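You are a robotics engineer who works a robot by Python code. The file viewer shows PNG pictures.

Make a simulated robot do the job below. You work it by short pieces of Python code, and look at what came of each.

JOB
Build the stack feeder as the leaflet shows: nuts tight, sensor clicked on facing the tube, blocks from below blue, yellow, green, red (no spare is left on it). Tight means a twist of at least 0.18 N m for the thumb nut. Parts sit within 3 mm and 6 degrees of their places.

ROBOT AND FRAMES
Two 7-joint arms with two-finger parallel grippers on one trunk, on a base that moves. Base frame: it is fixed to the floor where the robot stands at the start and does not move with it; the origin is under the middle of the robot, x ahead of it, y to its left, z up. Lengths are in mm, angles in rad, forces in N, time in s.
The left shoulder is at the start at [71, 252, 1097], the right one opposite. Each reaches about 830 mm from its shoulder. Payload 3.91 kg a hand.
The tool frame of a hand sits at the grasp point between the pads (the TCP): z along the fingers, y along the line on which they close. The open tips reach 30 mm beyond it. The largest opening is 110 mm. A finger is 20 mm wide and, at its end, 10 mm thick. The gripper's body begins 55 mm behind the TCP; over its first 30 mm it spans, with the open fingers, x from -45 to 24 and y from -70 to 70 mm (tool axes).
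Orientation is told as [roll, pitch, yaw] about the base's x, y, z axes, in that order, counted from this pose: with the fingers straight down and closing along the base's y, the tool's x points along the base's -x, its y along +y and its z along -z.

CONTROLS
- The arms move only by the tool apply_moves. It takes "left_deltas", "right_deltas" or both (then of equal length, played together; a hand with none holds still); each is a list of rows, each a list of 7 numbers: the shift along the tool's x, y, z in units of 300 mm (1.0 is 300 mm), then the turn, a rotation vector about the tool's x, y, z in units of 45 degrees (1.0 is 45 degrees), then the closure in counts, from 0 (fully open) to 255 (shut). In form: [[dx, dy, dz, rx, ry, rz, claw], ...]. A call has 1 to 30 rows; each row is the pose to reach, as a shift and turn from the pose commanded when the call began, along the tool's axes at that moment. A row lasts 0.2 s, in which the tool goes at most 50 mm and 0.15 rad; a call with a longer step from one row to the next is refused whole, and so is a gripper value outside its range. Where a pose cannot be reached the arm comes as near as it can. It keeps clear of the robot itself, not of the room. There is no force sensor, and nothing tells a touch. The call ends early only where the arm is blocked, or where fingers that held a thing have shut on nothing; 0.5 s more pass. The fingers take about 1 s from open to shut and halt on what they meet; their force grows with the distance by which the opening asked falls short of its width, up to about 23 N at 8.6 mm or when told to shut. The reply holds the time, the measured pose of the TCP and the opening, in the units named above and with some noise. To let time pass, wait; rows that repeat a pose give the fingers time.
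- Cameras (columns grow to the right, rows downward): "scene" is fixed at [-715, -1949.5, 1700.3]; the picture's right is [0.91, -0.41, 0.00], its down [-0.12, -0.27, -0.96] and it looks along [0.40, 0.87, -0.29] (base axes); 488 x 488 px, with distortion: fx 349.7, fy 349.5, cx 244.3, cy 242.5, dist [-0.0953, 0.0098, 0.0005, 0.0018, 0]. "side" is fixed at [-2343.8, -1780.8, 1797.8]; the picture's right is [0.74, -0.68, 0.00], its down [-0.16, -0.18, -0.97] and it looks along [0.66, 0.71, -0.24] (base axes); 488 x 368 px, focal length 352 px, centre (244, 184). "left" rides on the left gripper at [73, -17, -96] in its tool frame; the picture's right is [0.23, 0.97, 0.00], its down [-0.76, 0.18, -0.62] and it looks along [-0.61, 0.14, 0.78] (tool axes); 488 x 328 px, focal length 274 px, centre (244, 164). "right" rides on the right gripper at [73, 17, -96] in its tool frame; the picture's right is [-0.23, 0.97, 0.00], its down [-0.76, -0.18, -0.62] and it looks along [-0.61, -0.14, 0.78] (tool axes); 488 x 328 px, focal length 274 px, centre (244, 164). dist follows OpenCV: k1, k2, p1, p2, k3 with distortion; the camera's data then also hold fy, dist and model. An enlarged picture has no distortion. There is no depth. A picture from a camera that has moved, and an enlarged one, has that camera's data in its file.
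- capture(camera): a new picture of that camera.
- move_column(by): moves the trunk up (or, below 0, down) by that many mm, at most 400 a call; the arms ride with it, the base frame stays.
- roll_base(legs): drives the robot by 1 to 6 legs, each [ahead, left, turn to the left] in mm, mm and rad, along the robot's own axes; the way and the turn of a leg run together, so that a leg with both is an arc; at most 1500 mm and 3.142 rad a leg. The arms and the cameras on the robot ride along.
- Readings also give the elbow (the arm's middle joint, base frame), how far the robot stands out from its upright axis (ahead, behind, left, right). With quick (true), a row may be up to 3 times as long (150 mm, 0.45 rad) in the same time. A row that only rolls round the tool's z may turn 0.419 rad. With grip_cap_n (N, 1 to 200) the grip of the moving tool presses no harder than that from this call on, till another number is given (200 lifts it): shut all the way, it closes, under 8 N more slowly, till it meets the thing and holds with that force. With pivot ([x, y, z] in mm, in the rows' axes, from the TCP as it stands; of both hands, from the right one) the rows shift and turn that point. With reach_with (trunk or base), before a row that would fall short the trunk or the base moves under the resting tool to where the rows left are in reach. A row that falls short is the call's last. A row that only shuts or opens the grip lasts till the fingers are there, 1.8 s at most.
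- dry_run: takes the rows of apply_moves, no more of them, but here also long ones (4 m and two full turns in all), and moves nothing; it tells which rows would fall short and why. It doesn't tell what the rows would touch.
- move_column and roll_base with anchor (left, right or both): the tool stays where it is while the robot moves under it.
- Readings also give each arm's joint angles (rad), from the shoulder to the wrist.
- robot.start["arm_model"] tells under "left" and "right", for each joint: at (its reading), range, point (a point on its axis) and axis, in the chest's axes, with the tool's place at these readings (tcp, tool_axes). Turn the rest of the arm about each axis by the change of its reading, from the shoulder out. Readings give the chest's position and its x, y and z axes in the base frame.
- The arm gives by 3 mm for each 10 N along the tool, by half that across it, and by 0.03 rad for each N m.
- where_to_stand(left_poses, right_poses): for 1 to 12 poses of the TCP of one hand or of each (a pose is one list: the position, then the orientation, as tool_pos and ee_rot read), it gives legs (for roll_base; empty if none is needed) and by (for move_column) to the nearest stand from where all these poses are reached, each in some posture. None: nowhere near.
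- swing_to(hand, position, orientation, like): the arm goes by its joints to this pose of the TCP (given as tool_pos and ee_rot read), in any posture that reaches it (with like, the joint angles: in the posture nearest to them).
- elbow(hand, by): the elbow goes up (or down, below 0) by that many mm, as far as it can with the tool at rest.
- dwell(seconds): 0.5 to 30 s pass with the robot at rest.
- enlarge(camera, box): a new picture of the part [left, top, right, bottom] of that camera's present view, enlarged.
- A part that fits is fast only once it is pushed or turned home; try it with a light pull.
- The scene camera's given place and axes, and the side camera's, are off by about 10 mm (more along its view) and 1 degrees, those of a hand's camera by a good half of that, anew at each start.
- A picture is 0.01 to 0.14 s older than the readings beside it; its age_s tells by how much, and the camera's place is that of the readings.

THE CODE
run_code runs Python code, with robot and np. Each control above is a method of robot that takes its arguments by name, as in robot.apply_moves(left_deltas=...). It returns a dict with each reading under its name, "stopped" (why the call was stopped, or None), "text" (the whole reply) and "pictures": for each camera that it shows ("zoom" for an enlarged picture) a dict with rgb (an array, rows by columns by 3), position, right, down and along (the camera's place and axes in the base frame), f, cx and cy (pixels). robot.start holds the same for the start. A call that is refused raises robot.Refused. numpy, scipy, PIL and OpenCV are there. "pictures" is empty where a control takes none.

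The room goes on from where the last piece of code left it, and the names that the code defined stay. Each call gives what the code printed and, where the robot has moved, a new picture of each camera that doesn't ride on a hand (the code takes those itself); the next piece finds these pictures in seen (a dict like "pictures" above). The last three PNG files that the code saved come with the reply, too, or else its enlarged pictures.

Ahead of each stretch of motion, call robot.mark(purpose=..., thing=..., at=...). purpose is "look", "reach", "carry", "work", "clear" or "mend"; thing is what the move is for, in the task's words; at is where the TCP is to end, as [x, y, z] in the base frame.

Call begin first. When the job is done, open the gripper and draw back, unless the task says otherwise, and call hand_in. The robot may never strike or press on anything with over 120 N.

Request:
begin()

```text
The code runs in /workdir/runs/start0.
time_s: 0.0
left_tool_pos: [480.6, 18.8, 1064.8]
left_ee_rot: [0.0, -0.002, 0.0]
left_grip_width: 110.0
left_joint angles: [2.26, 0.23, -1.307, 1.566, -1.401, 1.869, -1.759]
left_elbow: [395.9, 302.3, 1155.9]
right_tool_pos: [352.6, -351.2, 1128.8]
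right_ee_rot: [0.0, -0.002, -0.001]
right_grip_width: 110.1
right_joint angles: [0.515, 2.136, 0.45, 2.098, 2.271, -1.613, 0.677]
right_elbow: [100.2, -527.2, 1283.9]
trunk travel left (down, up): [-361.0, 153.0]
robot x, y, heading: [-2.7, -0.5, 0.0]
stands out: [525.0, 303.0, 368.0, 607.0]
chest position: [54.1, 0.2, 1106.6]
chest axes: [[0.8662, 0.0, -0.4996], [0.0, 1.0, 0.0], [0.4996, 0.0, 0.8662]]
at 0 s; pictures: scene, side
```

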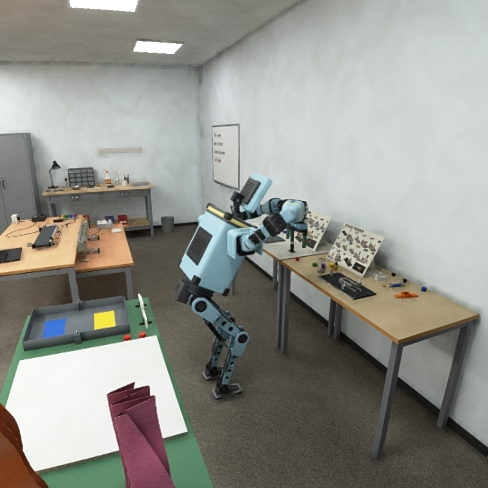

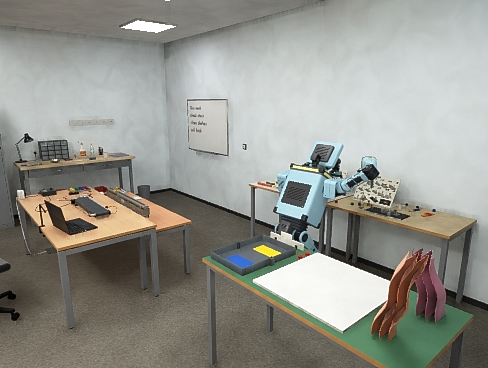

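```python
from PIL import Image
import json
def save(p,name):
    Image.fromarray(np.asarray(p['rgb']).astype(np.uint8)).save(name)
r=robot.enlarge(camera='scene',box=[290,200,440,350]); save(r['pictures']['zoom'],'a.png'); print(r['text'])
r=robot.capture(camera='left'); save(r['pictures']['left'],'b.png'); print(r['text'])
r=robot.capture(camera='right'); save(r['pictures']['right'],'c.png')
print({k:v for k,v in r['pictures']['right'].items() if k!='rgb'})
print(robot.start.keys())
print(robot.start['arm_model'])
```

```text
3.10 times; it has an f, cx and cy of its own
taken
{'position': array([ 278.1, -335.4, 1223.4]), 'right': array([ 0.2274,  0.9738, -0.0011]), 'down': array([ 0.7615, -0.1772,  0.6235]), 'along': array([ 0.607 , -0.1427, -0.7818]), 'f': 274.2, 'cx': 244.0, 'cy': 164.0, 'age_s': 0.098}
dict_keys(['stopped', 'text', 'time_s', 'left_tool_pos', 'left_ee_rot', 'left_grip_width', 'left_joint angles', 'left_elbow', 'right_tool_pos', 'right_ee_rot', 'right_grip_width', 'right_joint angles', 'right_elbow', 'trunk travel left (down, up)', 'robot x, y, heading', 'stands out', 'chest position', 'chest axes', 'pictures', 'arm_model'])
{'left': {'at': [2.26072, 0.23073, -1.30795, 1.56626, -1.4022, 1.8689, -1.75859], 'range': [[-1.15192, 2.96706], [-0.40143, 2.56563], [-2.56563, 2.56563], [0.03491, 2.51327], [-2.86234, 2.86234], [-2.00713, 2.00713], [-3.00197, 3.00197]], 'point': [[20.0, 182.0, 0.0], [20.0, 252.0, 0.0], [95.0, 274.8, 61.9], [270.0, 299.9, 216.4], [293.4, 214.6, 268.8], [295.2, 18.5, 340.6], [322.6, 18.5, 293.0]], 'axis': [[0.0, -1.0, 0.0], [-0.6365, 0.0, 0.7713], [-0.7508, -0.2288, -0.6196], [0.6605, -0.2529, -0.707], [-0.0085, 0.939, -0.3438], [0.851, 0.1874, 0.4907], [-0.4995, -0.0001, 0.8663]], 'slides': [False, False, False, False, False, False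, False], 'tcp': [390.1, 18.5, 176.0], 'tool_axes': [[-0.8663, -0.0006, -0.4995], [-0.0006, 1.0, -0.0002], [0.4995, 0.0001, -0.8663]]}, 'right': {'at': [0.51522, 2.13663, 0.45064, 2.09789, 2.27137, -1.61199, 0.67719], 'range': [[-1.15192, 2.96706], [-0.40143, 2.56563], [-2.56563, 2.56563], [0.03491, 2.51327], [-2.86234, 2.86234], [-2.00713, 2.00713], [-3.00197, 3.00197]], 'point': [[20.0, -182.0, 0.0], [20.0, -252.0, 0.0], [-6.4, -336.3, 46.6], [-49.9, -525.9, 178.2], [16.6, -482.7, 243.6], [153.1, -351.8, 332.4], [180.6, -351.8, 284.8]], 'axis': [[0.0, -1.0, 0.0], [-0.8701, 0.0, -0.4928], [-0.2642, -0.8441, 0.4665], [-0.7534, 0.4826, 0.4465], [0.6533, 0.6265, 0.4252], [0.5427, -0.779, 0.314], [0.5005, -0.0002, -0.8657]], 'slides': [False, False, False, False, False, False, False], 'tcp': [248.1, -351.9, 167.9], 'tool_axes': [[-0.8657, -0.0005, -0.5005], [-0.0003, 1.0, -0.0004], [0.5005, -0.0002, -0.8657]]}}
at 0 s; pictures: a.png, b.png, c.png
```

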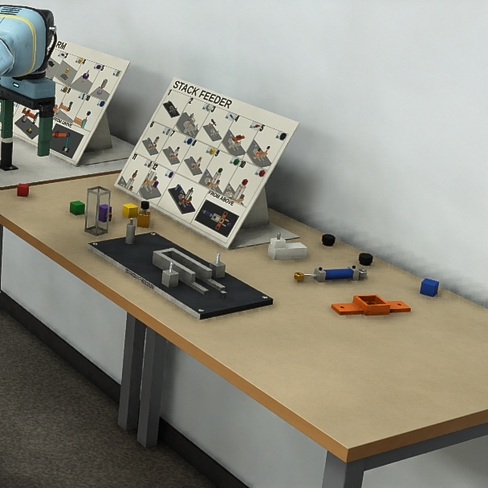

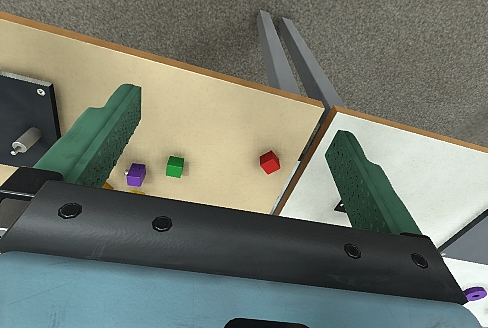

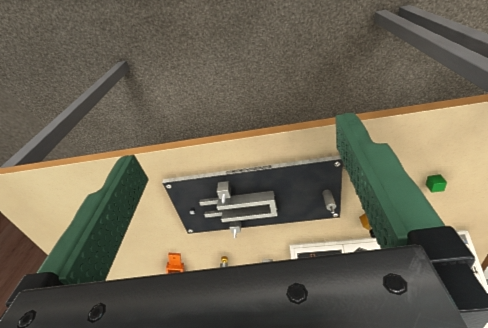

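```python
def zoom(cam,box,name,scale=1):
    r=robot.enlarge(camera=cam,box=box); p=r['pictures']['zoom']
    im=Image.fromarray(np.asarray(p['rgb']).astype(np.uint8))
    if scale!=1: im=im.resize((int(im.width*scale),int(im.height*scale)),Image.LANCZOS)
    im.save(name); print(r['text'],im.size); return p
p=zoom('scene',[322,218,388,284],'a.png',2)
p=zoom('side',[345,168,405,228],'b.png',2)
p=zoom('scene',[310,240,390,320],'c.png',2)
```

```text
7.18 times; it has an f, cx and cy of its own (976, 976)
6.13 times; it has an f, cx and cy of its own (976, 736)
5.91 times; it has an f, cx and cy of its own (976, 976)
at 0 s; pictures: a.png, b.png, c.png
```

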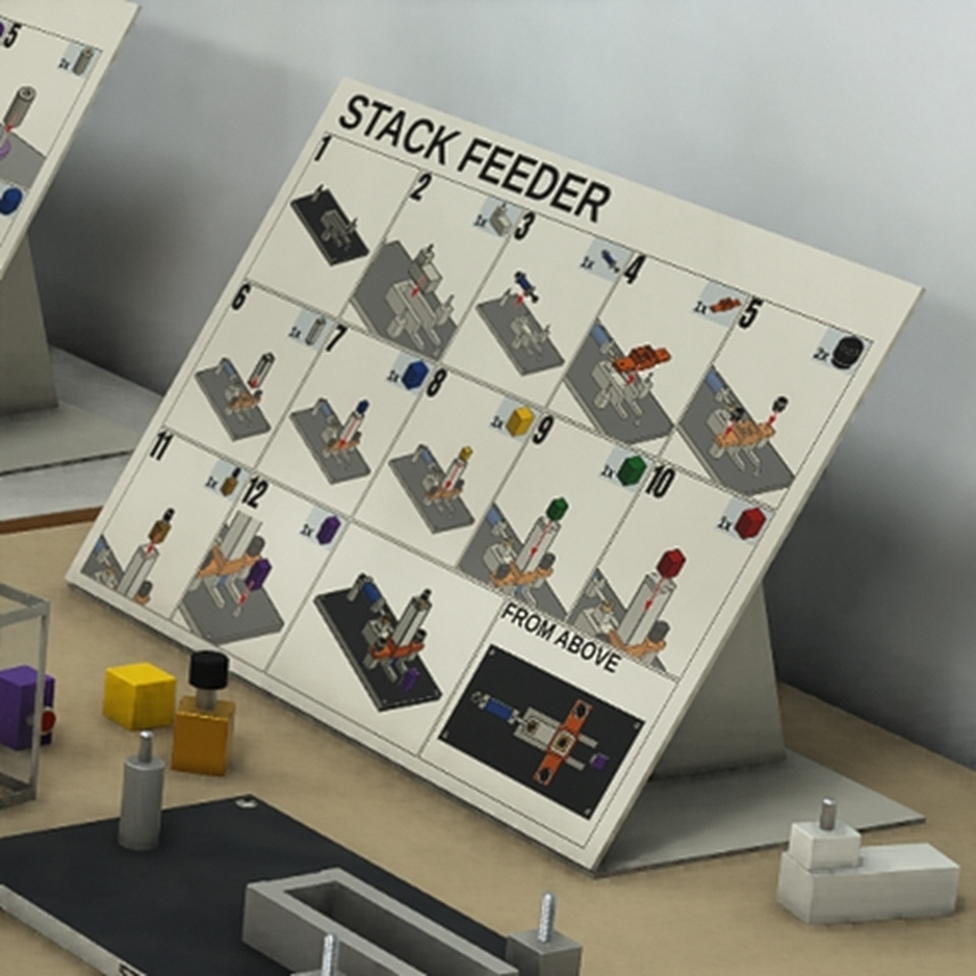

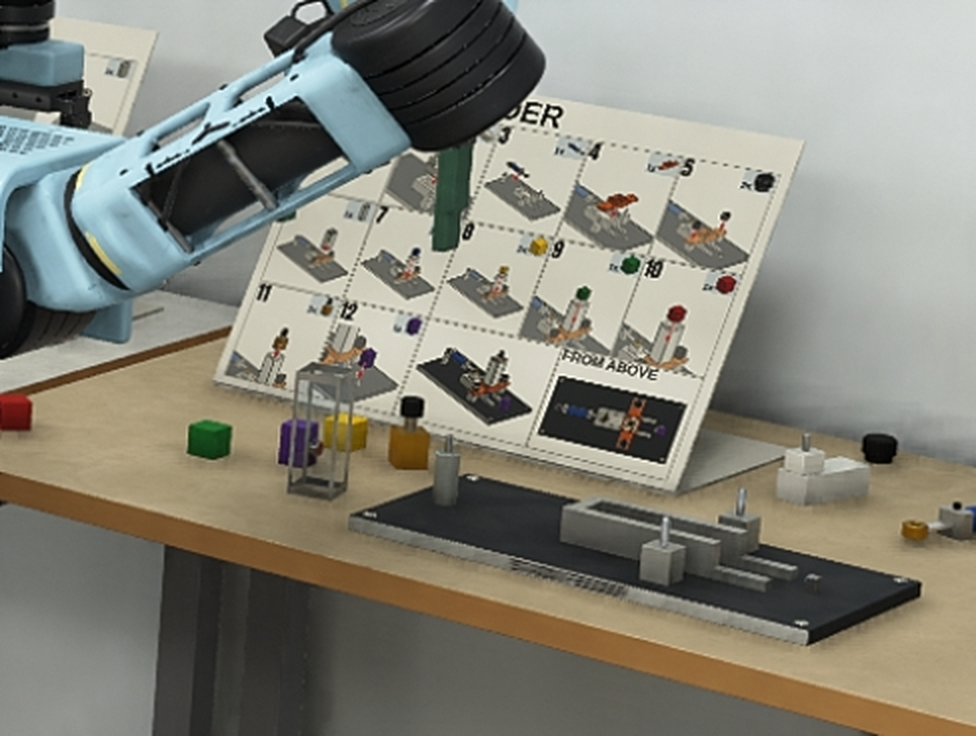

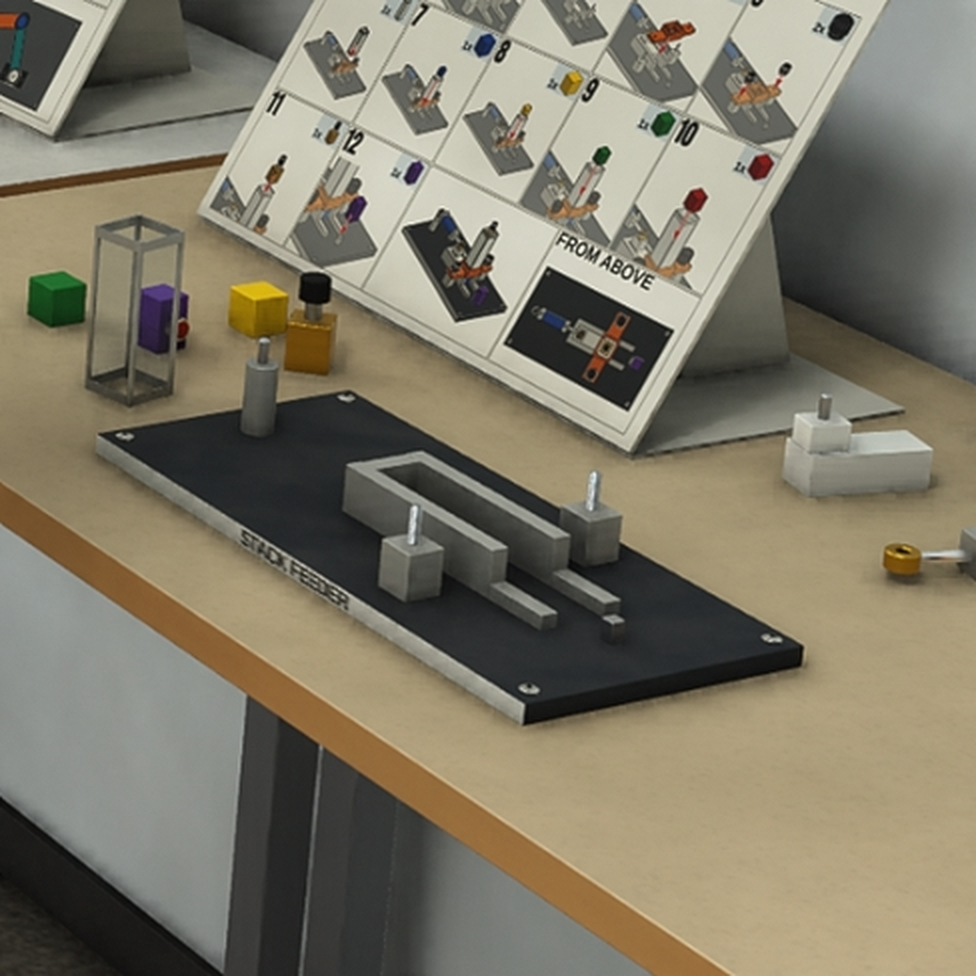

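```python
p=zoom('scene',[365,255,435,325],'a.png',2)
p=zoom('right',[150,140,350,275],'b.png',2)
p=zoom('side',[385,185,445,230],'c.png',2)
```

```text
6.51 times; it has an f, cx and cy of its own (976, 976)
2.43 times; it has an f, cx and cy of its own (976, 656)
8.13 times; it has an f, cx and cy of its own (976, 736)
at 0 s; pictures: a.png, b.png, c.png
```

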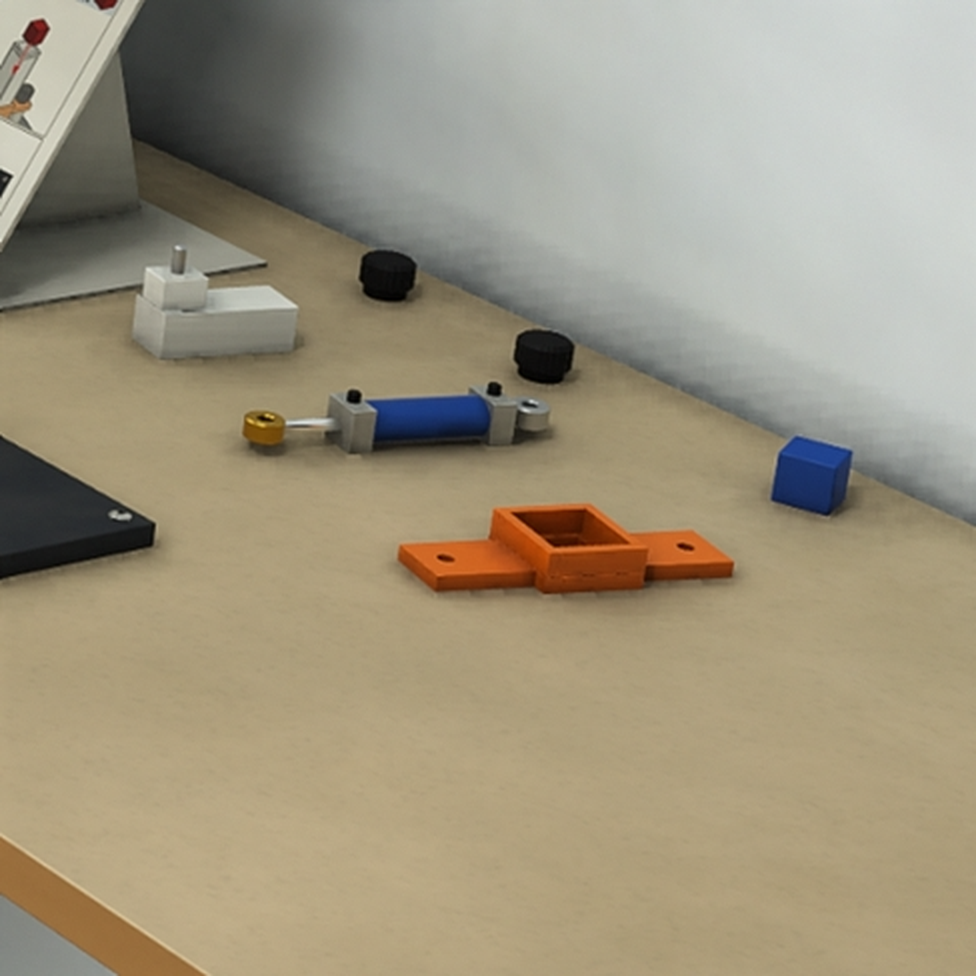

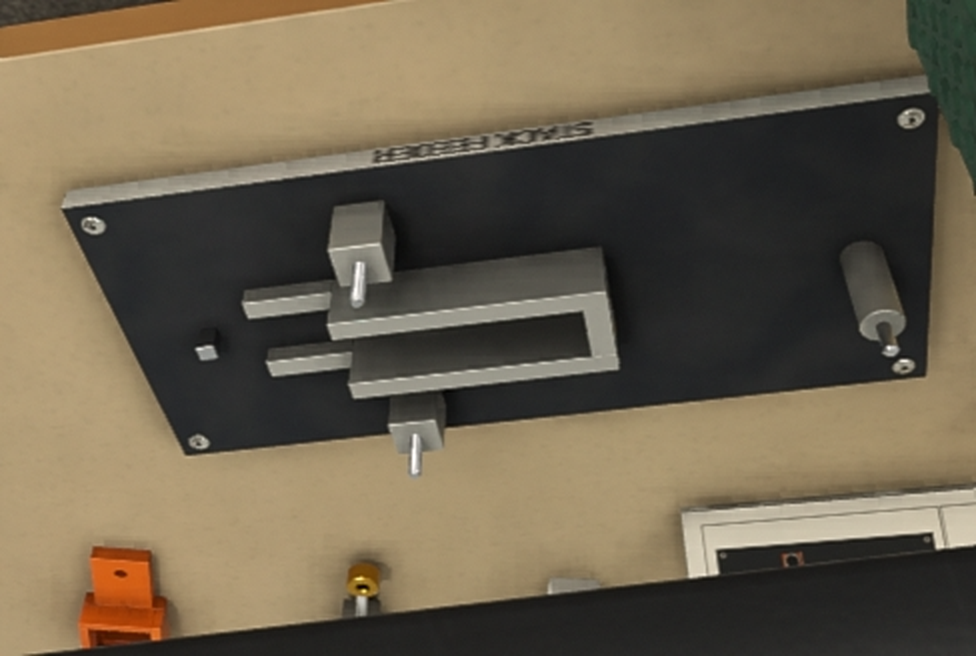

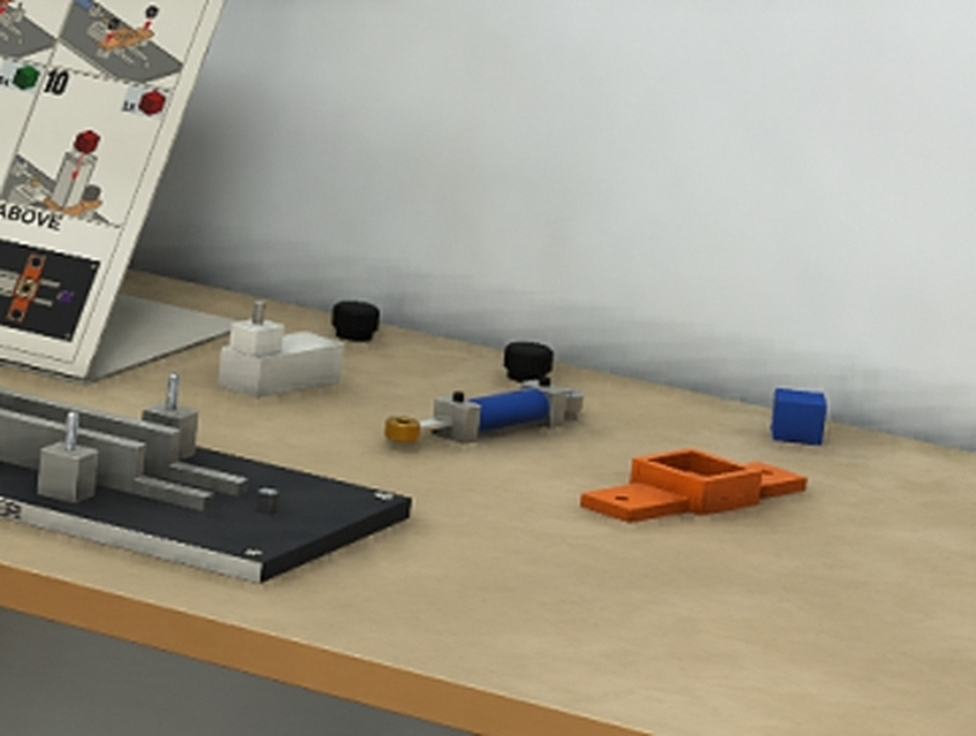

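```python
from scipy.spatial.transform import Rotation as Rot
from PIL import ImageDraw
import cv2, pickle
np.set_printoptions(precision=2,suppress=True,linewidth=150)
PICS={}
STATE={'r':robot.start}
R0=np.array([[-1,0,0],[0,1,0],[0,0,-1.]])
def rpy2R(e): return Rot.from_euler('xyz',e).as_matrix()@R0
def R2rpy(R): return Rot.from_matrix(R@R0.T).as_euler('xyz')
def snap(name,cam,box=None):
    if box is None:
        r=robot.capture(camera=cam); p=r['pictures'][cam]
    else:
        r=robot.enlarge(camera=cam,box=[int(round(b)) for b in box]); p=r['pictures']['zoom']
    p=dict(p); p['cam']=cam; p['box']=box
    p['read']={k:v for k,v in r.items() if k not in('pictures',)}
    PICS[name]=p
    return p
def show(name,fn,scale=2,grid=True,marks=None,crop=None):
    p=PICS[name]
    im=Image.fromarray(np.asarray(p['rgb']).astype(np.uint8))
    x0=y0=0
    if crop is not None:
        im=im.crop(crop); x0,y0=crop[:2]
    im=im.resize((int(im.width*scale),int(im.height*scale)),Image.BICUBIC)
    d=ImageDraw.Draw(im)
    if marks is not None:
        for m in marks:
            u,v=(m[0]-x0)*scale,(m[1]-y0)*scale
            d.line([u-5,v,u+5,v],fill=(255,0,255)); d.line([u,v-5,u,v+5],fill=(255,0,255))
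    im.save(fn)
p=snap('s1','scene',[310,240,390,320]); print({k:v for k,v in p.items() if k!='rgb'})
p=snap('s2','scene',[360,250,440,330]); print({k:v for k,v in p.items() if k not in('rgb','read')})
p=snap('d1','side',[340,175,421,236]); print({k:v for k,v in p.items() if k not in('rgb','read')})
p=snap('d2','side',[375,175,456,236])
p=snap('r1','right',[150,140,350,275]); print({k:v for k,v in p.items() if k not in('rgb','read')})
p=snap('l1','left',[0,60,300,262]); print({k:v for k,v in p.items() if k not in('rgb','read')})
show('s2','a.png');show('d1','b.png');show('l1','c.png')
```

```text
{'position': array([ -715. , -1949.5,  1700.3]), 'right': array([ 0.91, -0.41,  0.  ]), 'down': array([-0.12, -0.27, -0.96]), 'along': array([ 0.4 ,  0.87, -0.29]), 'f': 2065.7, 'cx': -389.1, 'cy': 17.8, 'age_s': 0.102, 'cam': 'scene', 'box': [310, 240, 390, 320], 'read': {'stopped': None, 'text': '5.91 times; it has an f, cx and cy of its own', '5.91 times; it has an f, cx and cy of its own': ''}}
{'position': array([ -715. , -1949.5,  1700.3]), 'right': array([ 0.91, -0.41,  0.  ]), 'down': array([-0.12, -0.27, -0.96]), 'along': array([ 0.4 ,  0.87, -0.29]), 'f': 1991.5, 'cx': -665.0, 'cy': -35.4, 'age_s': 0.102, 'cam': 'scene', 'box': [360, 250, 440, 330]}
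{'position': array([-2343.8, -1780.8,  1797.8]), 'right': array([ 0.74, -0.68,  0.  ]), 'down': array([-0.16, -0.18, -0.97]), 'along': array([ 0.66,  0.71, -0.24]), 'f': 2119.9, 'cx': -578.4, 'cy': 54.5, 'age_s': 0.107, 'cam': 'side', 'box': [340, 175, 421, 236]}
{'position': array([ 278.1, -335.4, 1223.4]), 'right': array([ 0.23,  0.97, -0.  ]), 'down': array([ 0.76, -0.18,  0.62]), 'along': array([ 0.61, -0.14, -0.78]), 'f': 666.3, 'cx': 229.4, 'cy': 58.3, 'age_s': 0.098, 'cam': 'right', 'box': [150, 140, 350, 275]}
{'position': array([ 405.7,    1.3, 1161. ]), 'right': array([-0.23,  0.97,  0.  ]), 'down': array([0.76, 0.18, 0.62]), 'along': array([ 0.61,  0.14, -0.78]), 'f': 445.3, 'cx': 396.2, 'cy': 168.9, 'age_s': 0.11, 'cam': 'left', 'box': [0, 60, 300, 262]}
at 0 s; pictures: a.png, b.png, c.png
```

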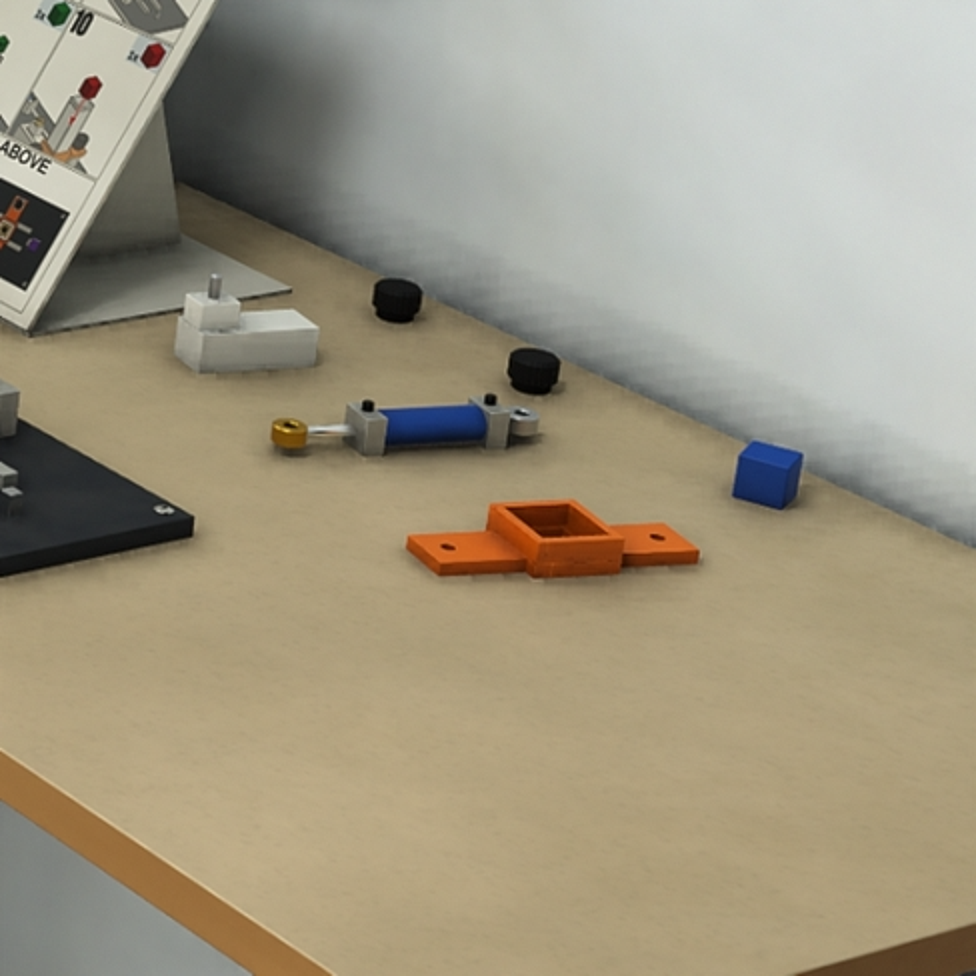

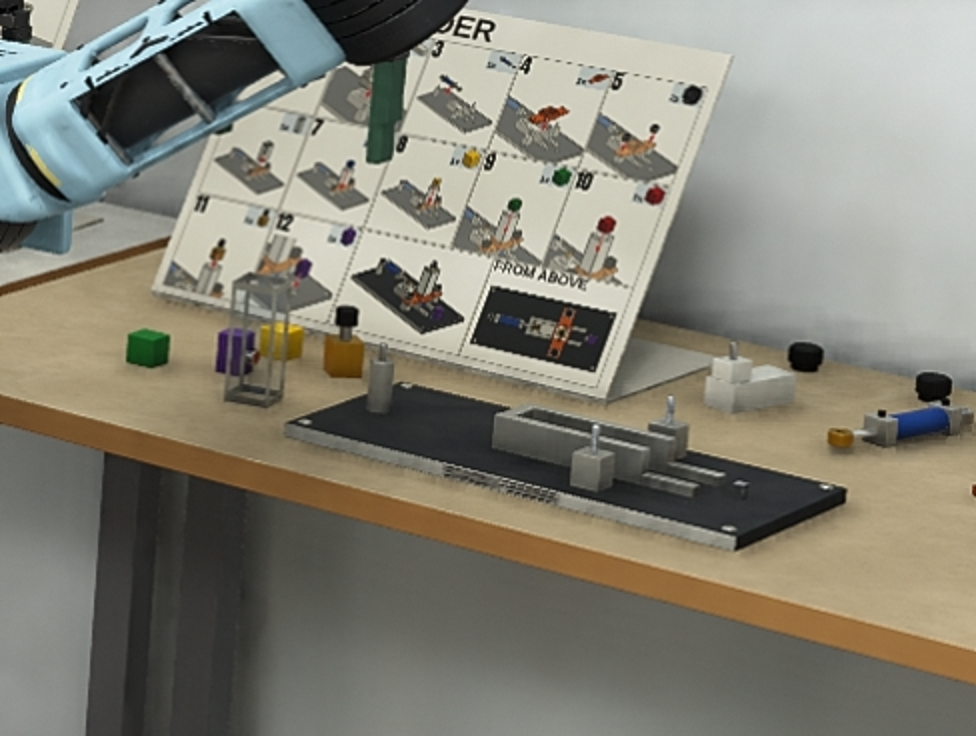

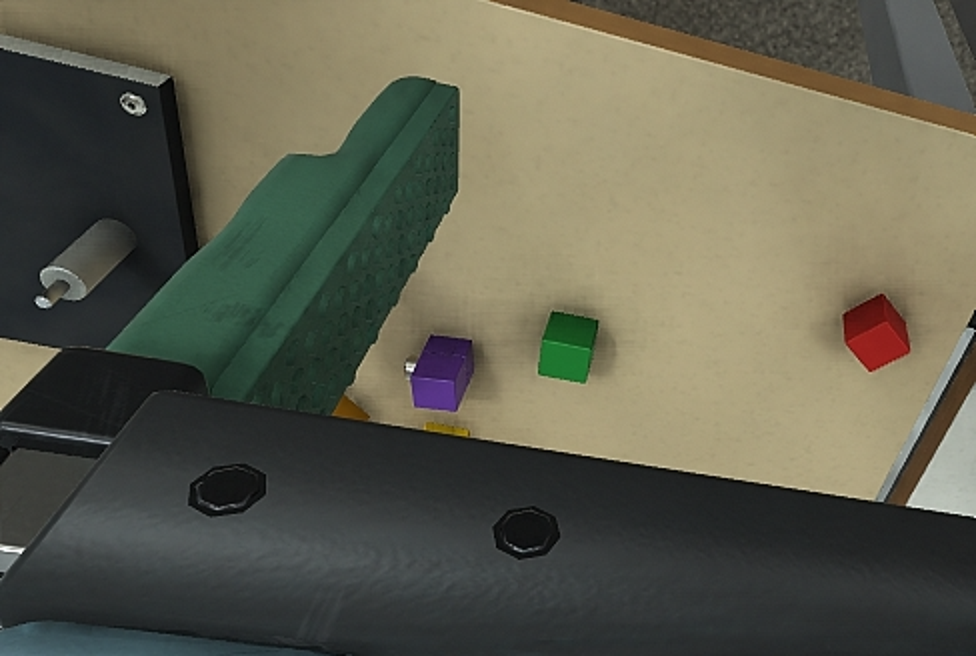

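```python
def ray0(name,u,v,s=2):
    p=PICS[name]
    d=np.array(p['along'])+np.array(p['right'])*(u/s-p['cx'])/p['f']+np.array(p['down'])*(v/s-p['cy'])/p['f']
    return np.array(p['position'],float),d/np.linalg.norm(d)
def tri(rays):
    A=np.zeros((3,3));b=np.zeros(3)
    for o,d in rays:
        M=np.eye(3)-np.outer(d,d);A+=M;b+=M@o
    X=np.linalg.solve(A,b)
    return X,[round(float(np.linalg.norm(np.cross(X-o,d))),1) for o,d in rays]
def onz(r,z):
    o,d=r; return o+d*(z-o[2])/d[2]
O={'A':{'s1':(124,436),'r1':(910,118),'l1':(132,104),'d1':(304,422)},
'B':{'s1':(346,397),'r1':(903,366),'d1':(406,385)},
'C':{'s1':(528,688),'r1':(92,225),'d1':(728,528)},
'D':{'s1':(771,638),'r1':(198,441),'d1':(826,487),'s2':(164,510)},
'pin':{'s1':(264,340),'r1':(890,350),'l1':(43,301),'d1':(383,345)},
'studN':{'s1':(415,505),'r1':(357,302),'d1':(596,425)},
'studF':{'s1':(595,473),'r1':(415,471),'d1':(671,397)},
'peg':{'s1':(613,620),'r1':(206,352),'d1':(741,483)},
'green':{'s1':(56,281),'l1':(564,362),'d1':(148,334)}}
for k,v in O.items():
    print(k,*tri([ray0(n,*uv) for n,uv in v.items()]))
for k in ['A','pin']:
    print(k,*tri([ray0(n,*O[k][n]) for n in ['r1','l1']]))
print(robot.start['left_tool_pos'],robot.start['left_ee_rot'],PICS['l1']['right'].tolist(),PICS['s1']['right'].tolist())
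```

```text
A [ 625.76 -232.98  800.96] [16.1, 17.4, 3.7, 24.5]
B [ 776.85 -236.87  800.23] [16.4, 17.7, 24.9]
C [ 612.22 -569.46  801.33] [13.8, 13.9, 21.4]
D [ 755.59 -574.93  806.02] [9.2, 12.4, 26.4, 9.1]
pin [ 696.91 -255.92  854.94] [15.1, 17.8, 1.8, 25.5]
studN [ 634.25 -456.54  848.1 ] [14.2, 15.0, 22.4]
studF [ 744.34 -461.88  848.14] [13.6, 14.4, 23.2]
peg [ 686.61 -544.17  812.42] [13.4, 14.2, 21.9]
green [710.42 -42.02 810.12] [18.1, 7.4, 22.0]
A [ 628.69 -235.95  810.34] [8.8, 8.8]
pin [ 702.17 -259.27  861.12] [9.1, 9.1]
[480.6, 18.8, 1064.8] [0.0, -0.002, 0.0] [-0.2282, 0.9736, 0.0012] [0.9101, -0.4144, 0.0]
at 0 s; pictures: none, as the robot has not moved
```

```python
snap('rfL','right',[90,135,190,202]); snap('rfR','right',[300,100,400,167])
snap('lfL','left',[70,70,170,137]); snap('lfR','left',[295,115,395,182])
def sheet(names,fn,scale=2,cols=2,marks=None):
    ims=[]
    for n in names:
        p=PICS[n]; im=Image.fromarray(np.asarray(p['rgb']).astype(np.uint8))
        im=im.resize((int(im.width*scale),int(im.height*scale)),Image.BICUBIC)
        d=ImageDraw.Draw(im); d.text((4,4),n,fill=(255,255,0))
        if marks and n in marks:
            for m in marks[n]:
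                u,v=m[0]*scale,m[1]*scale
                d.line([u-4,v,u+4,v],fill=(255,0,255)); d.line([u,v-4,u,v+4],fill=(255,0,255))
        ims.append(im)
    w=max(i.width for i in ims);h=max(i.height for i in ims)
    rows=(len(ims)+cols-1)//cols
    S=Image.new('RGB',(w*cols,h*rows))
    for k,i in enumerate(ims): S.paste(i,((k%cols)*w,(k//cols)*h))
    S.save(fn)
sheet(['rfL','rfR'],'a.png',2,1); sheet(['lfL','lfR'],'b.png',2,1)
snap('s3','scene',[255,190,335,270]); show('s3','c.png')
```

```text
at 0 s; pictures: a.png, b.png, c.png
```

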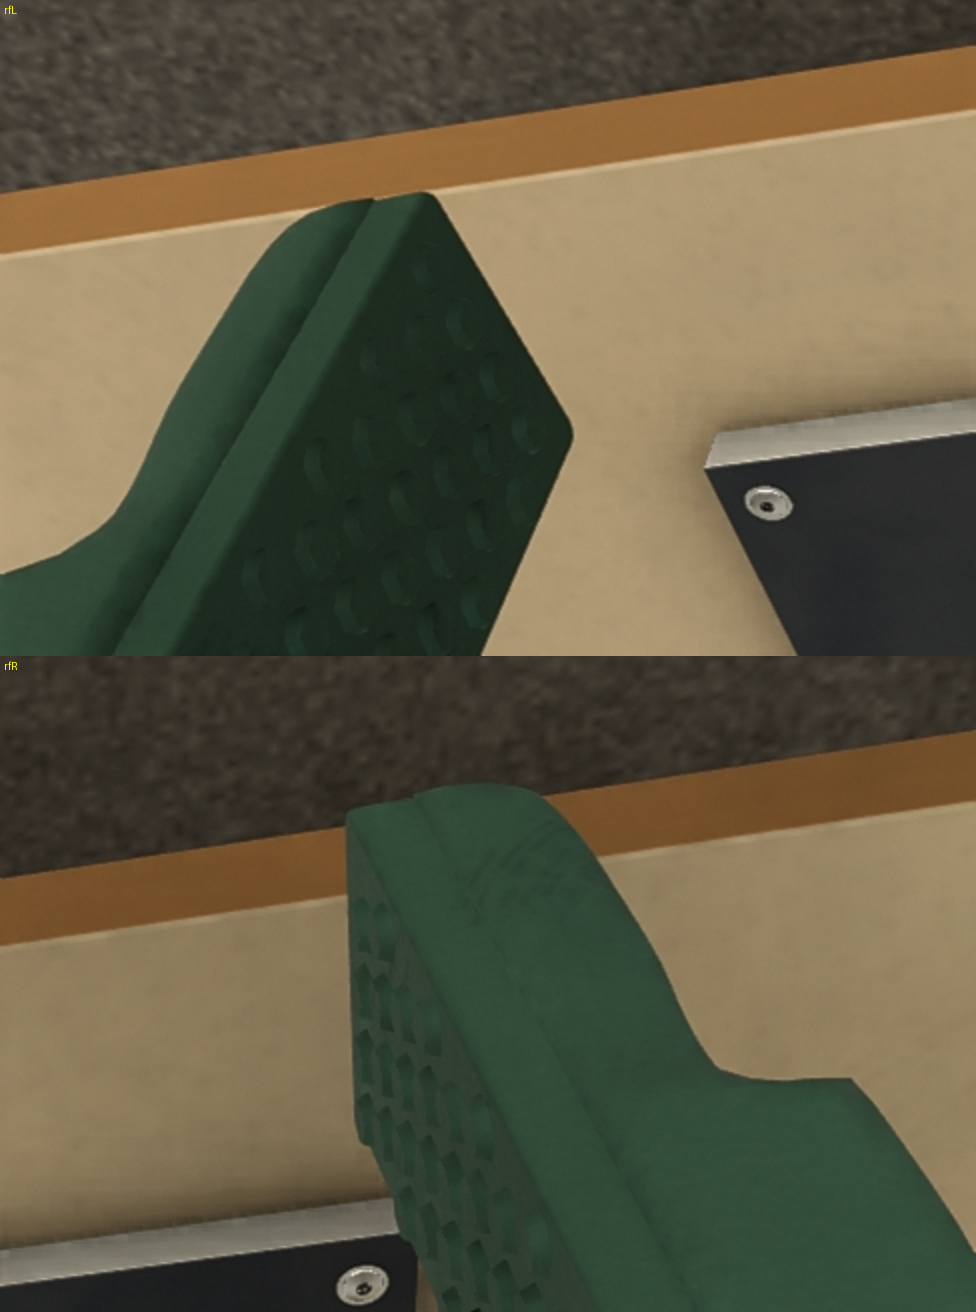

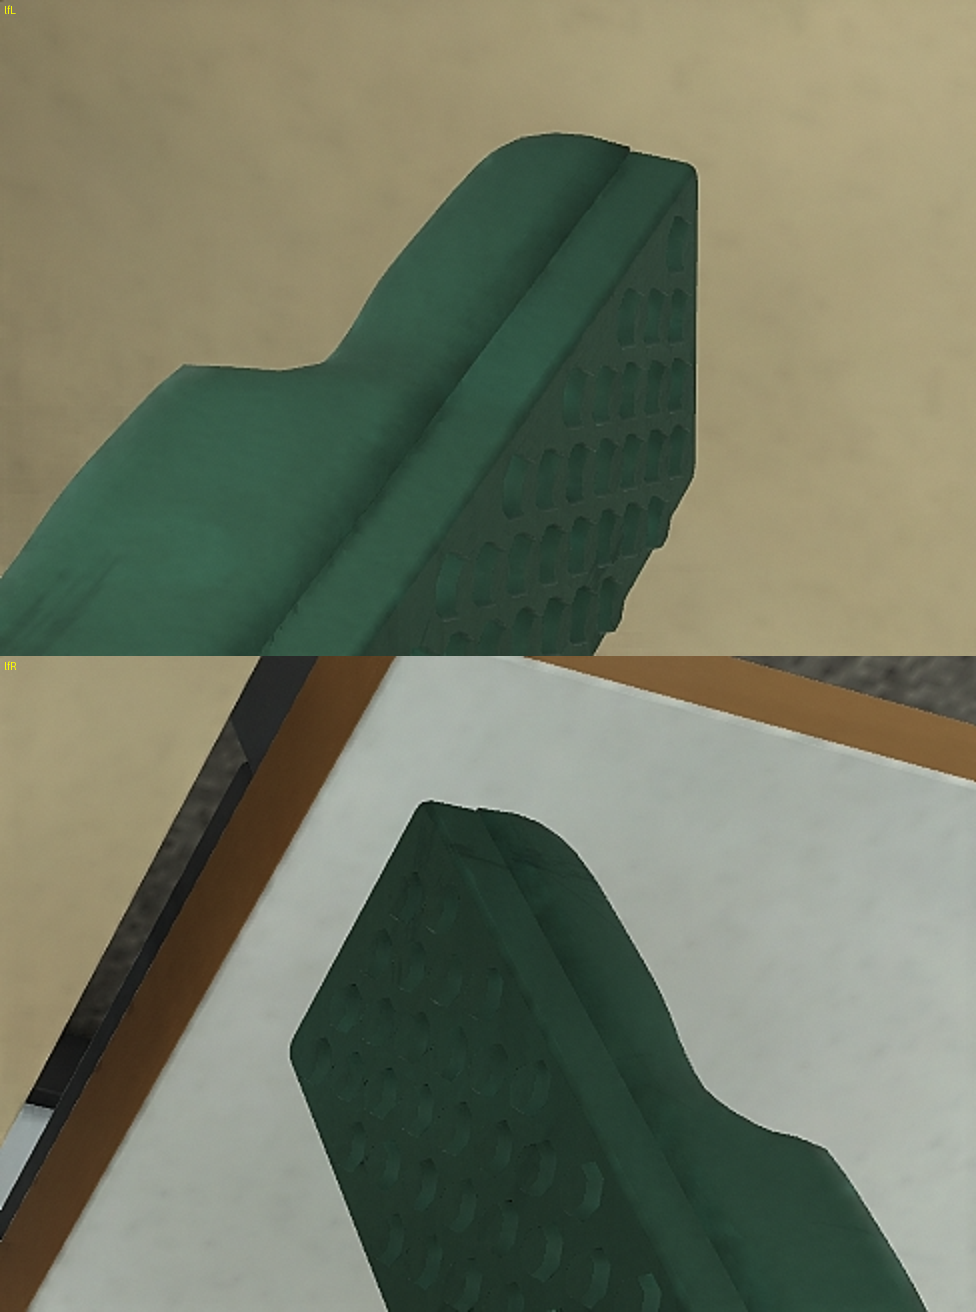

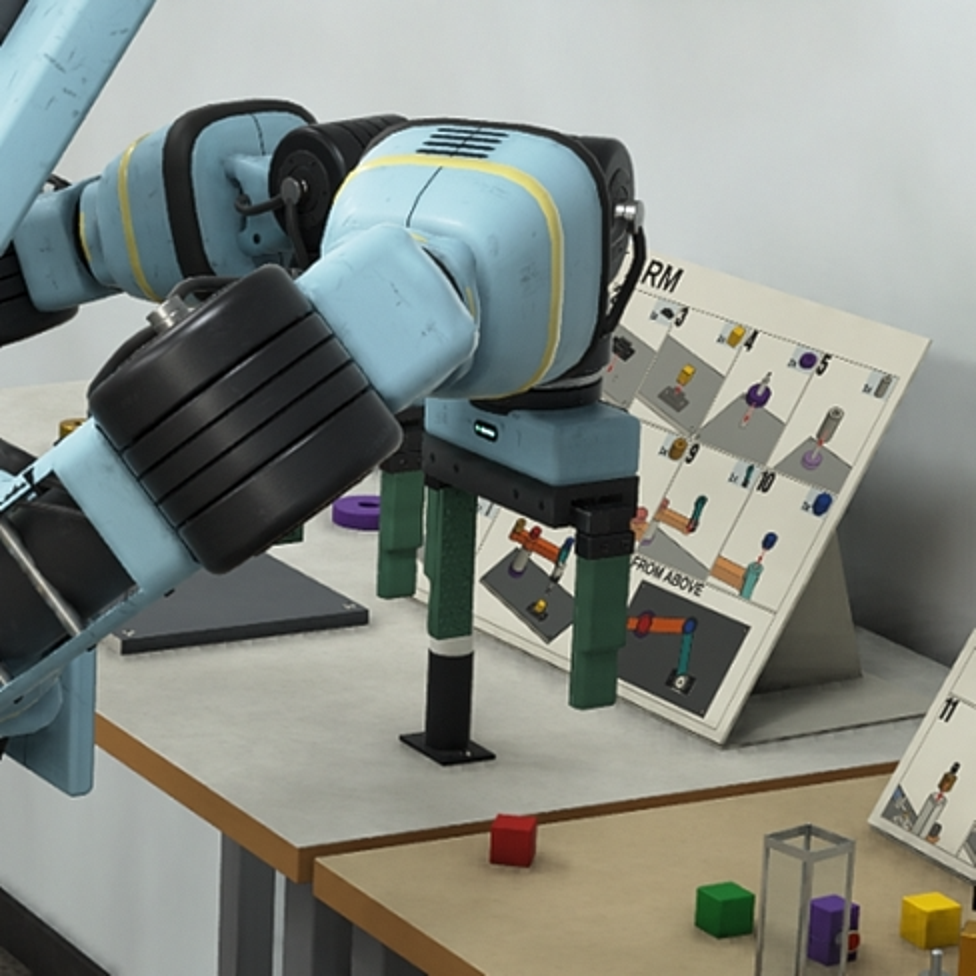

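```python
from scipy.optimize import least_squares
def camR(p):
    M=np.array([p['right'],p['down'],p['along']],float).T
    U,_,Vt=np.linalg.svd(M); return U@Vt
for n,h in (('r1','right'),('l1','left')):
    p=PICS[n]; Rt=rpy2R(robot.start[h+'_ee_rot'])
    print(h,(Rt.T@camR(p)).T.round(4).tolist(),Rt.T@(p['position']-np.array(robot.start[h+'_tool_pos'])))
for n in ['r1','rfL','rfR','l1','lfL','lfR']: print(n,PICS[n]['position'],PICS[n]['along'].tolist(),PICS[n]['f'],PICS[n]['cx'],PICS[n]['cy'],PICS[n]['box'])
r=robot.dry_run(right_deltas=[[-1,0,0.5,0,0,0,0]]); print(r)
print({k:(v['position'] if 'position' in v else None) for k,v in robot.start['pictures'].items()})
```

```text
right [[-0.2265, 0.974, 0.0016], [-0.7629, -0.1764, -0.622], [-0.6056, -0.1421, 0.783]] [ 74.33  15.73 -94.75]
left [[0.2282, 0.9736, -0.0016], [-0.7632, 0.1779, -0.6212], [-0.6045, 0.143, 0.7836]] [ 74.71 -17.5  -96.35]
r1 [ 278.1 -335.4 1223.4] [0.607, -0.1427, -0.7818] 666.3 229.4 58.3 [150, 140, 350, 275]
rfL [ 278.1 -335.4 1223.4] [0.607, -0.1427, -0.7818] 1338.3 751.5 142.0 [90, 135, 190, 202]
rfR [ 278.1 -335.4 1223.4] [0.607, -0.1427, -0.7818] 1338.3 -273.3 312.8 [300, 100, 400, 167]
l1 [ 405.7    1.3 1161. ] [0.6061, 0.143, -0.7824] 445.3 396.2 168.9 [0, 60, 300, 262]
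lfL [ 405.7    1.3 1161. ] [0.6061, 0.143, -0.7824] 1338.3 849.1 459.2 [70, 70, 170, 137]
lfR [ 405.7    1.3 1161. ] [0.6061, 0.143, -0.7824] 1338.3 -248.9 239.6 [295, 115, 395, 182]
{'stopped': None, 'text': 'every row is in reach', 'every row is in reach': '', 'pictures': {}}
{'scene': array([ -715. , -1949.5,  1700.3]), 'right': array([ 278.1, -335.4, 1223.4]), 'left': array([ 405.7,    1.3, 1161. ]), 'side': array([-2343.8, -1780.8,  1797.8])}
at 0 s; pictures: scene, side
```

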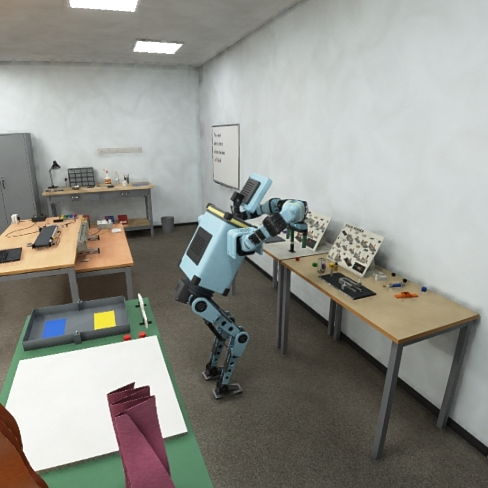

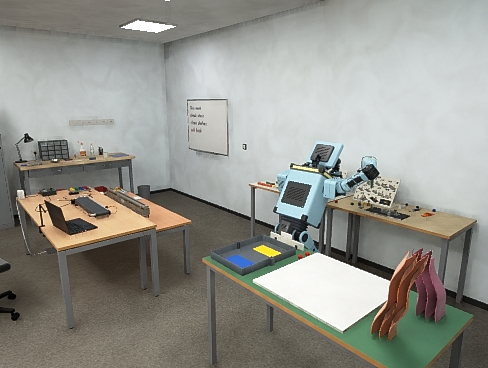

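```python
def orth(M):
    U,_,Vt=np.linalg.svd(M); return U@Vt
MOUNT={'right':(np.array([73.,17,-96]),orth(np.array([[-0.2274,0.9738,0.0016],[-0.763,-0.1772,-0.6216],[-0.605,-0.1425,0.7833]]).T)),
       'left':(np.array([73.,-17,-96]),orth(np.array([[0.2274,0.9738,-0.0016],[-0.763,0.1772,-0.6216],[-0.605,0.1425,0.7833]]).T))}
READ=[robot.start]   # readings per state
CAMP={}  # (state,hand)->(pos,R) camera-derived tool pose
for n,p in PICS.items(): p['st']=0
def note_cam(p):
    if p['cam'] in MOUNT:
        t,M=MOUNT[p['cam']]; Rt=camR(p)@M.T
        CAMP[(p['st'],p['cam'])]=(np.array(p['position'])-Rt@t,Rt)
for p in PICS.values(): note_cam(p)
def snap(name,cam,box=None):
    if box is None:
        r=robot.capture(camera=cam); p=r['pictures'][cam]
    else:
        r=robot.enlarge(camera=cam,box=[int(round(b)) for b in box]); p=r['pictures']['zoom']
    p=dict(p); p['cam']=cam; p['box']=box; p['st']=len(READ)-1
    PICS[name]=p; note_cam(p)
    return p
FIX={c:(np.array(PICS[n]['position'],float),camR(PICS[n])) for c,n in (('scene','s1'),('side','d1'))}
def prior_pose(st,h):
    r=READ[st]; p=np.array(r[h+'_tool_pos'],float); R=rpy2R(r[h+'_ee_rot'])
    if (st,h) in CAMP:
        p2,R2=CAMP[(st,h)]; p=(p+p2)/2; R=orth(R+R2)
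    return p,R
OBS=[]  # (pic, point, u, v, sigma_px) in the pic's own pixels
def add(pic,d,s=2,off=(0,0),sig=1.0):
    for k,uv in d.items():
        OBS[:]=[o for o in OBS if not(o[0]==pic and o[1]==k)]
        OBS.append((pic,k,(uv[0]-off[0])/s,(uv[1]-off[1])/s,sig))
for k,v in O.items():
    for n,uv in v.items(): add(n,{k:uv})
# tool-fixed points: ('T',hand,x,y,z)
add('rfL',{('T','right',10,-55,30):(432,190),('T','right',-10,-55,30):(577,434)},sig=3)
add('rfR',{('T','right',10,55,30):(347,157),('T','right',-10,55,30):(356,481)},sig=3)
add('lfL',{('T','left',10,-55,30):(697,166),('T','left',-10,-55,30):(695,474)},sig=3)
add('lfR',{('T','left',10,55,30):(423,142),('T','left',-10,55,30):(287,393)},sig=3)
add('rfL',{'C':(768,504)}); add('rfR',{'A':(362,1286-656)})
add('s3',{('T','right',0,-62,30):(594,707),('T','right',0,57,30):(451,637),('T','left',0,-62,30):(397,597)},sig=2)
add('d1',{('T','right',0,-60,30):(379,161)},sig=2)
add('s3',{'red':(514,820),'green':(724,892)}); add('l1',{'red':(877,344),'sens':(437,391)}); add('s1',{'sens':(162,291)}); add('d1',{'sens':(236,332)})
SOL={'cam':{c:np.zeros(6) for c in('scene','side','left','right')},'pose':{},'pt':{}}
def toolpose(st,h,S=None):
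    S=S or SOL
    p,R=prior_pose(st,h); d=S['pose'].get((st,h))
    if d is None: return p,R
    return p+d[:3],Rot.from_rotvec(d[3:]*1e-3).as_matrix()@R
def campose(cam,st,S=None):
    S=S or SOL
    c=S['cam'][cam]; dR=Rot.from_rotvec(c[3:]*1e-3).as_matrix()
    if cam in FIX:
        o,R=FIX[cam]; return o+R@c[:3],R@dR
    p,Rt=toolpose(st,cam,S); t,M=MOUNT[cam]
    return p+Rt@(t+c[:3]),Rt@M@dR
def ray(name,u,v,s=2):
    p=PICS[name]; o,R=campose(p['cam'],p['st'])
    d=R@np.array([(u/s-p['cx'])/p['f'],(v/s-p['cy'])/p['f'],1]); return o,d/np.linalg.norm(d)
def proj(name,X,s=1):
    p=PICS[name]; o,R=campose(p['cam'],p['st']); q=(np.asarray(X,float)-o)@R
    return s*np.stack([p['cx']+p['f']*q[...,0]/q[...,2],p['cy']+p['f']*q[...,1]/q[...,2]],-1)
EXTRA=[lambda P:[(P['A'][2]-P[k][2])/0.1 for k in 'BCD']+[(P['studN'][2]-P['studF'][2])/0.3]]
PSIG=[0.6,1.0]
def solve(verbose=True):
    from collections import Counter
    cnt={}
    for o in OBS:
        if not isinstance(o[1],tuple): cnt.setdefault(o[1],set()).add((PICS[o[0]]['cam'],PICS[o[0]]['st'] if PICS[o[0]]['cam'] in MOUNT else 0))
    pts=[k for k,c in cnt.items() if len(c)>=2]
    obs=[o for o in OBS if isinstance(o[1],tuple) or o[1] in pts]
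    poses=sorted({(PICS[o[0]]['st'],PICS[o[0]]['cam']) for o in obs if PICS[o[0]]['cam'] in MOUNT}|{(PICS[o[0]]['st'],o[1][1]) for o in obs if isinstance(o[1],tuple)})
    for k in pts:
        if k not in SOL['pt']: SOL['pt'][k]=tri([ray(o[0],o[2],o[3],1) for o in obs if o[1]==k])[0]
    cams=list(SOL['cam'])
    x0=np.concatenate([SOL['cam'][c] for c in cams]+[SOL['pose'].get(q,np.zeros(6)) for q in poses]+[SOL['pt'][k] for k in pts])
    def unpack(x):
        S={'cam':{c:x[6*i:6*i+6] for i,c in enumerate(cams)}}; j=6*len(cams)
        S['pose']={q:x[j+6*i:j+6*i+6] for i,q in enumerate(poses)}; j+=6*len(poses)
        S['pt']={k:x[j+3*i:j+3*i+3] for i,k in enumerate(pts)}
        return S
    def res(x):
        S=unpack(x); out=[]; cc={}; tc={}
        for pic,k,u,v,sg in obs:
            p=PICS[pic]; key=(p['cam'],p['st'] if p['cam'] in MOUNT else 0)
            if key not in cc: cc[key]=campose(*key,S)
            o,R=cc[key]
            if isinstance(k,tuple):
                kk=(p['st'],k[1])
                if kk not in tc: tc[kk]=toolpose(*kk,S)
                X=tc[kk][0]+tc[kk][1]@np.array(k[2:],float)
            else: X=S['pt'][k]
            q=(X-o)@R
            out+= [(p['cx']+p['f']*q[0]/q[2]-u)/sg,(p['cy']+p['f']*q[1]/q[2]-v)/sg]
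        for c in cams:
            out+=list(S['cam'][c]/(np.array([10,10,20,15,15,15]) if c in FIX else np.array([5,5,7,9,9,9])))
        for q in poses: out+=list(S['pose'][q]/np.repeat(PSIG,3))
        for e in EXTRA: out+=list(e(S['pt']))
        return np.array(out)
    s=least_squares(res,x0,loss='soft_l1',f_scale=2.0,x_scale=1.0,max_nfev=60)
    S=unpack(s.x); SOL['cam']=S['cam']; SOL['pose']=S['pose']; SOL['pt'].update(S['pt'])
    sd=unpack(np.sqrt(np.diag(np.linalg.inv(s.jac.T@s.jac))))
    r=res(s.x)[:2*len(obs)].reshape(-1,2)
    print('rms',np.sqrt((r**2).mean()).round(2),'big:',[(o[0],o[1],rr.round(1).tolist()) for o,rr in zip(obs,r) if np.abs(rr).max()>2.5])
    if verbose:
        for c in cams: print(c,S['cam'][c],sd['cam'][c])
        for q in poses: print(q,S['pose'][q])
        for k in pts: print(k,S['pt'][k],sd['pt'][k])
solve()
```

```text
rms 0.45 big: []
scene [-1.93  1.11 15.38 -1.17  4.68 -0.23] [ 6.6   5.8  10.9   2.49  2.88  3.59]
side [ 2.36  0.45  3.83 11.01  0.02  0.9 ] [ 9.08  8.73 13.77  2.42  2.6   3.75]
left [ 4.88 -0.54 -9.12 -7.04  5.33 -3.9 ] [0.81 1.19 0.72 6.14 6.41 2.97]
right [ 11.94  10.23   3.66  -3.6   -8.31 -11.73] [0.57 0.77 0.56 3.69 4.52 2.51]
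(0, 'left') [-0.02  0.1  -0.07  0.08 -0.03  0.04]
(0, 'right') [ 0.01 -0.11  0.08 -0.11 -0.06 -0.08]
A [ 622.11 -231.94  813.73] [2.06 1.92 2.12]
B [ 769.46 -238.    813.73] [3.06 2.36 2.12]
C [ 608.52 -567.74  813.73] [2.1  2.11 2.12]
D [ 755.2  -574.27  813.72] [2.92 2.39 2.12]
pin [ 694.46 -253.93  865.76] [2.37 1.92 2.09]
studN [ 630.82 -454.73  859.13] [2.16 1.79 2.04]
studF [ 741.7  -459.67  859.07] [2.77 2.02 2.05]
peg [ 683.03 -542.3   824.1 ] [2.54 2.18 2.25]
green [712.6  -41.64 825.64] [2.75 2.11 2.33]
red [664.12 108.4  828.23] [3.08 2.81 2.89]
sens [ 742.3  -102.54  834.08] [2.88 2.07 2.38]
at 0 s; pictures: none, as the robot has not moved
```

```python
show('d2','a.png')
zt=801
def pz(n,uv,z): return onz(ray(n,*uv),z)
def height(n,uv,xy):
    o,d=ray(n,*uv); t=((np.array(xy[:2])-o[:2])@d[:2])/(d[:2]@d[:2]); return o+t*d
print('plate corners',[pz('s1',uv,812.5) for uv in [(97,433),(351,390),(803,645),(526,706)]])
c=pz('s1',(526,706),812.5); print(height('s1',(526,724),c))
for nm,uv in dict(sl_a=(196,374),sl_b=(318,364),sl_c=(175,355),nut1=(397,316),nut2=(533,387),cylblkA=(363,456),cylblkB=(488,449),br1=(440,576),br2=(699,563),br3=(406,547),blue=(782,509),blue2=(733,497),leaf_fr=(29,334),leaf_br=(292,290)).items(): print(nm,pz('s2',uv,zt))
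for nm,uv in dict(tube1=(131,407),tube2=(85,387),tube3=(175,396),yel=(254,338),wt1=(286,369),wt2=(329,375),leaf_fl=(197,215),leaf_fr=(634,455)).items(): print(nm,pz('s1',uv,zt))
print('table edge',pz('s1',(0,484),zt),pz('s1',(713,976),zt),pz('s3',(316,858),zt),'back',pz('s2',(180,186),zt),pz('s2',(976,548),zt))
snap('s4','scene',[322,218,388,284])
print('leaflet top right',tri([ray('s4',925,288),ray('d1',733,55)]))
```

```text
plate corners [array([ 612.18, -220.46,  812.5 ]), array([ 780.96, -228.41,  812.5 ]), array([ 765.6 , -584.84,  812.5 ]), array([ 596.14, -580.3 ,  812.5 ])]
[ 596.74 -580.88  803.22]
sl_a [ 922.82 -429.58  801.  ]
sl_b [ 995.78 -447.52  801.  ]
sl_c [ 932.07 -404.48  801.  ]
nut1 [1091.49 -414.87  801.  ]
nut2 [1079.57 -520.78  801.  ]
cylblkA [ 922.26 -548.59  801.  ]
cylblkB [ 990.15 -569.83  801.  ]
br1 [ 845.5  -669.34  801.  ]
br2 [ 975.62 -712.86  801.  ]
br3 [ 856.04 -638.35  801.  ]
blue [1068.48 -686.72  801.  ]
blue2 [1057.88 -666.08  801.  ]
leaf_fr [ 878.53 -346.87  801.  ]
leaf_br [1066.54 -360.24  801.  ]
tube1 [ 669.93 -174.74  801.  ]
tube2 [ 664.23 -139.06  801.  ]
tube3 [ 702.87 -171.66  801.  ]
yel [ 801.59 -117.07  801.  ]
wt1 [ 787.21 -164.64  801.  ]
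wt2 [ 803.89 -182.49  801.  ]
leaf_fl [905.61  72.95 801.  ]
leaf_fr [ 880.31 -346.93  801.  ]
table edge [ 538.56 -235.05  801.  ] [ 509.84 -793.36  801.  ] [559.   164.48 801.  ] back [1134.62 -203.18  801.  ] [1118.03 -759.27  801.  ]
leaflet top right (array([1020.68, -362.55, 1065.24]), [0.3, 0.3])
at 0 s; pictures: a.png
```

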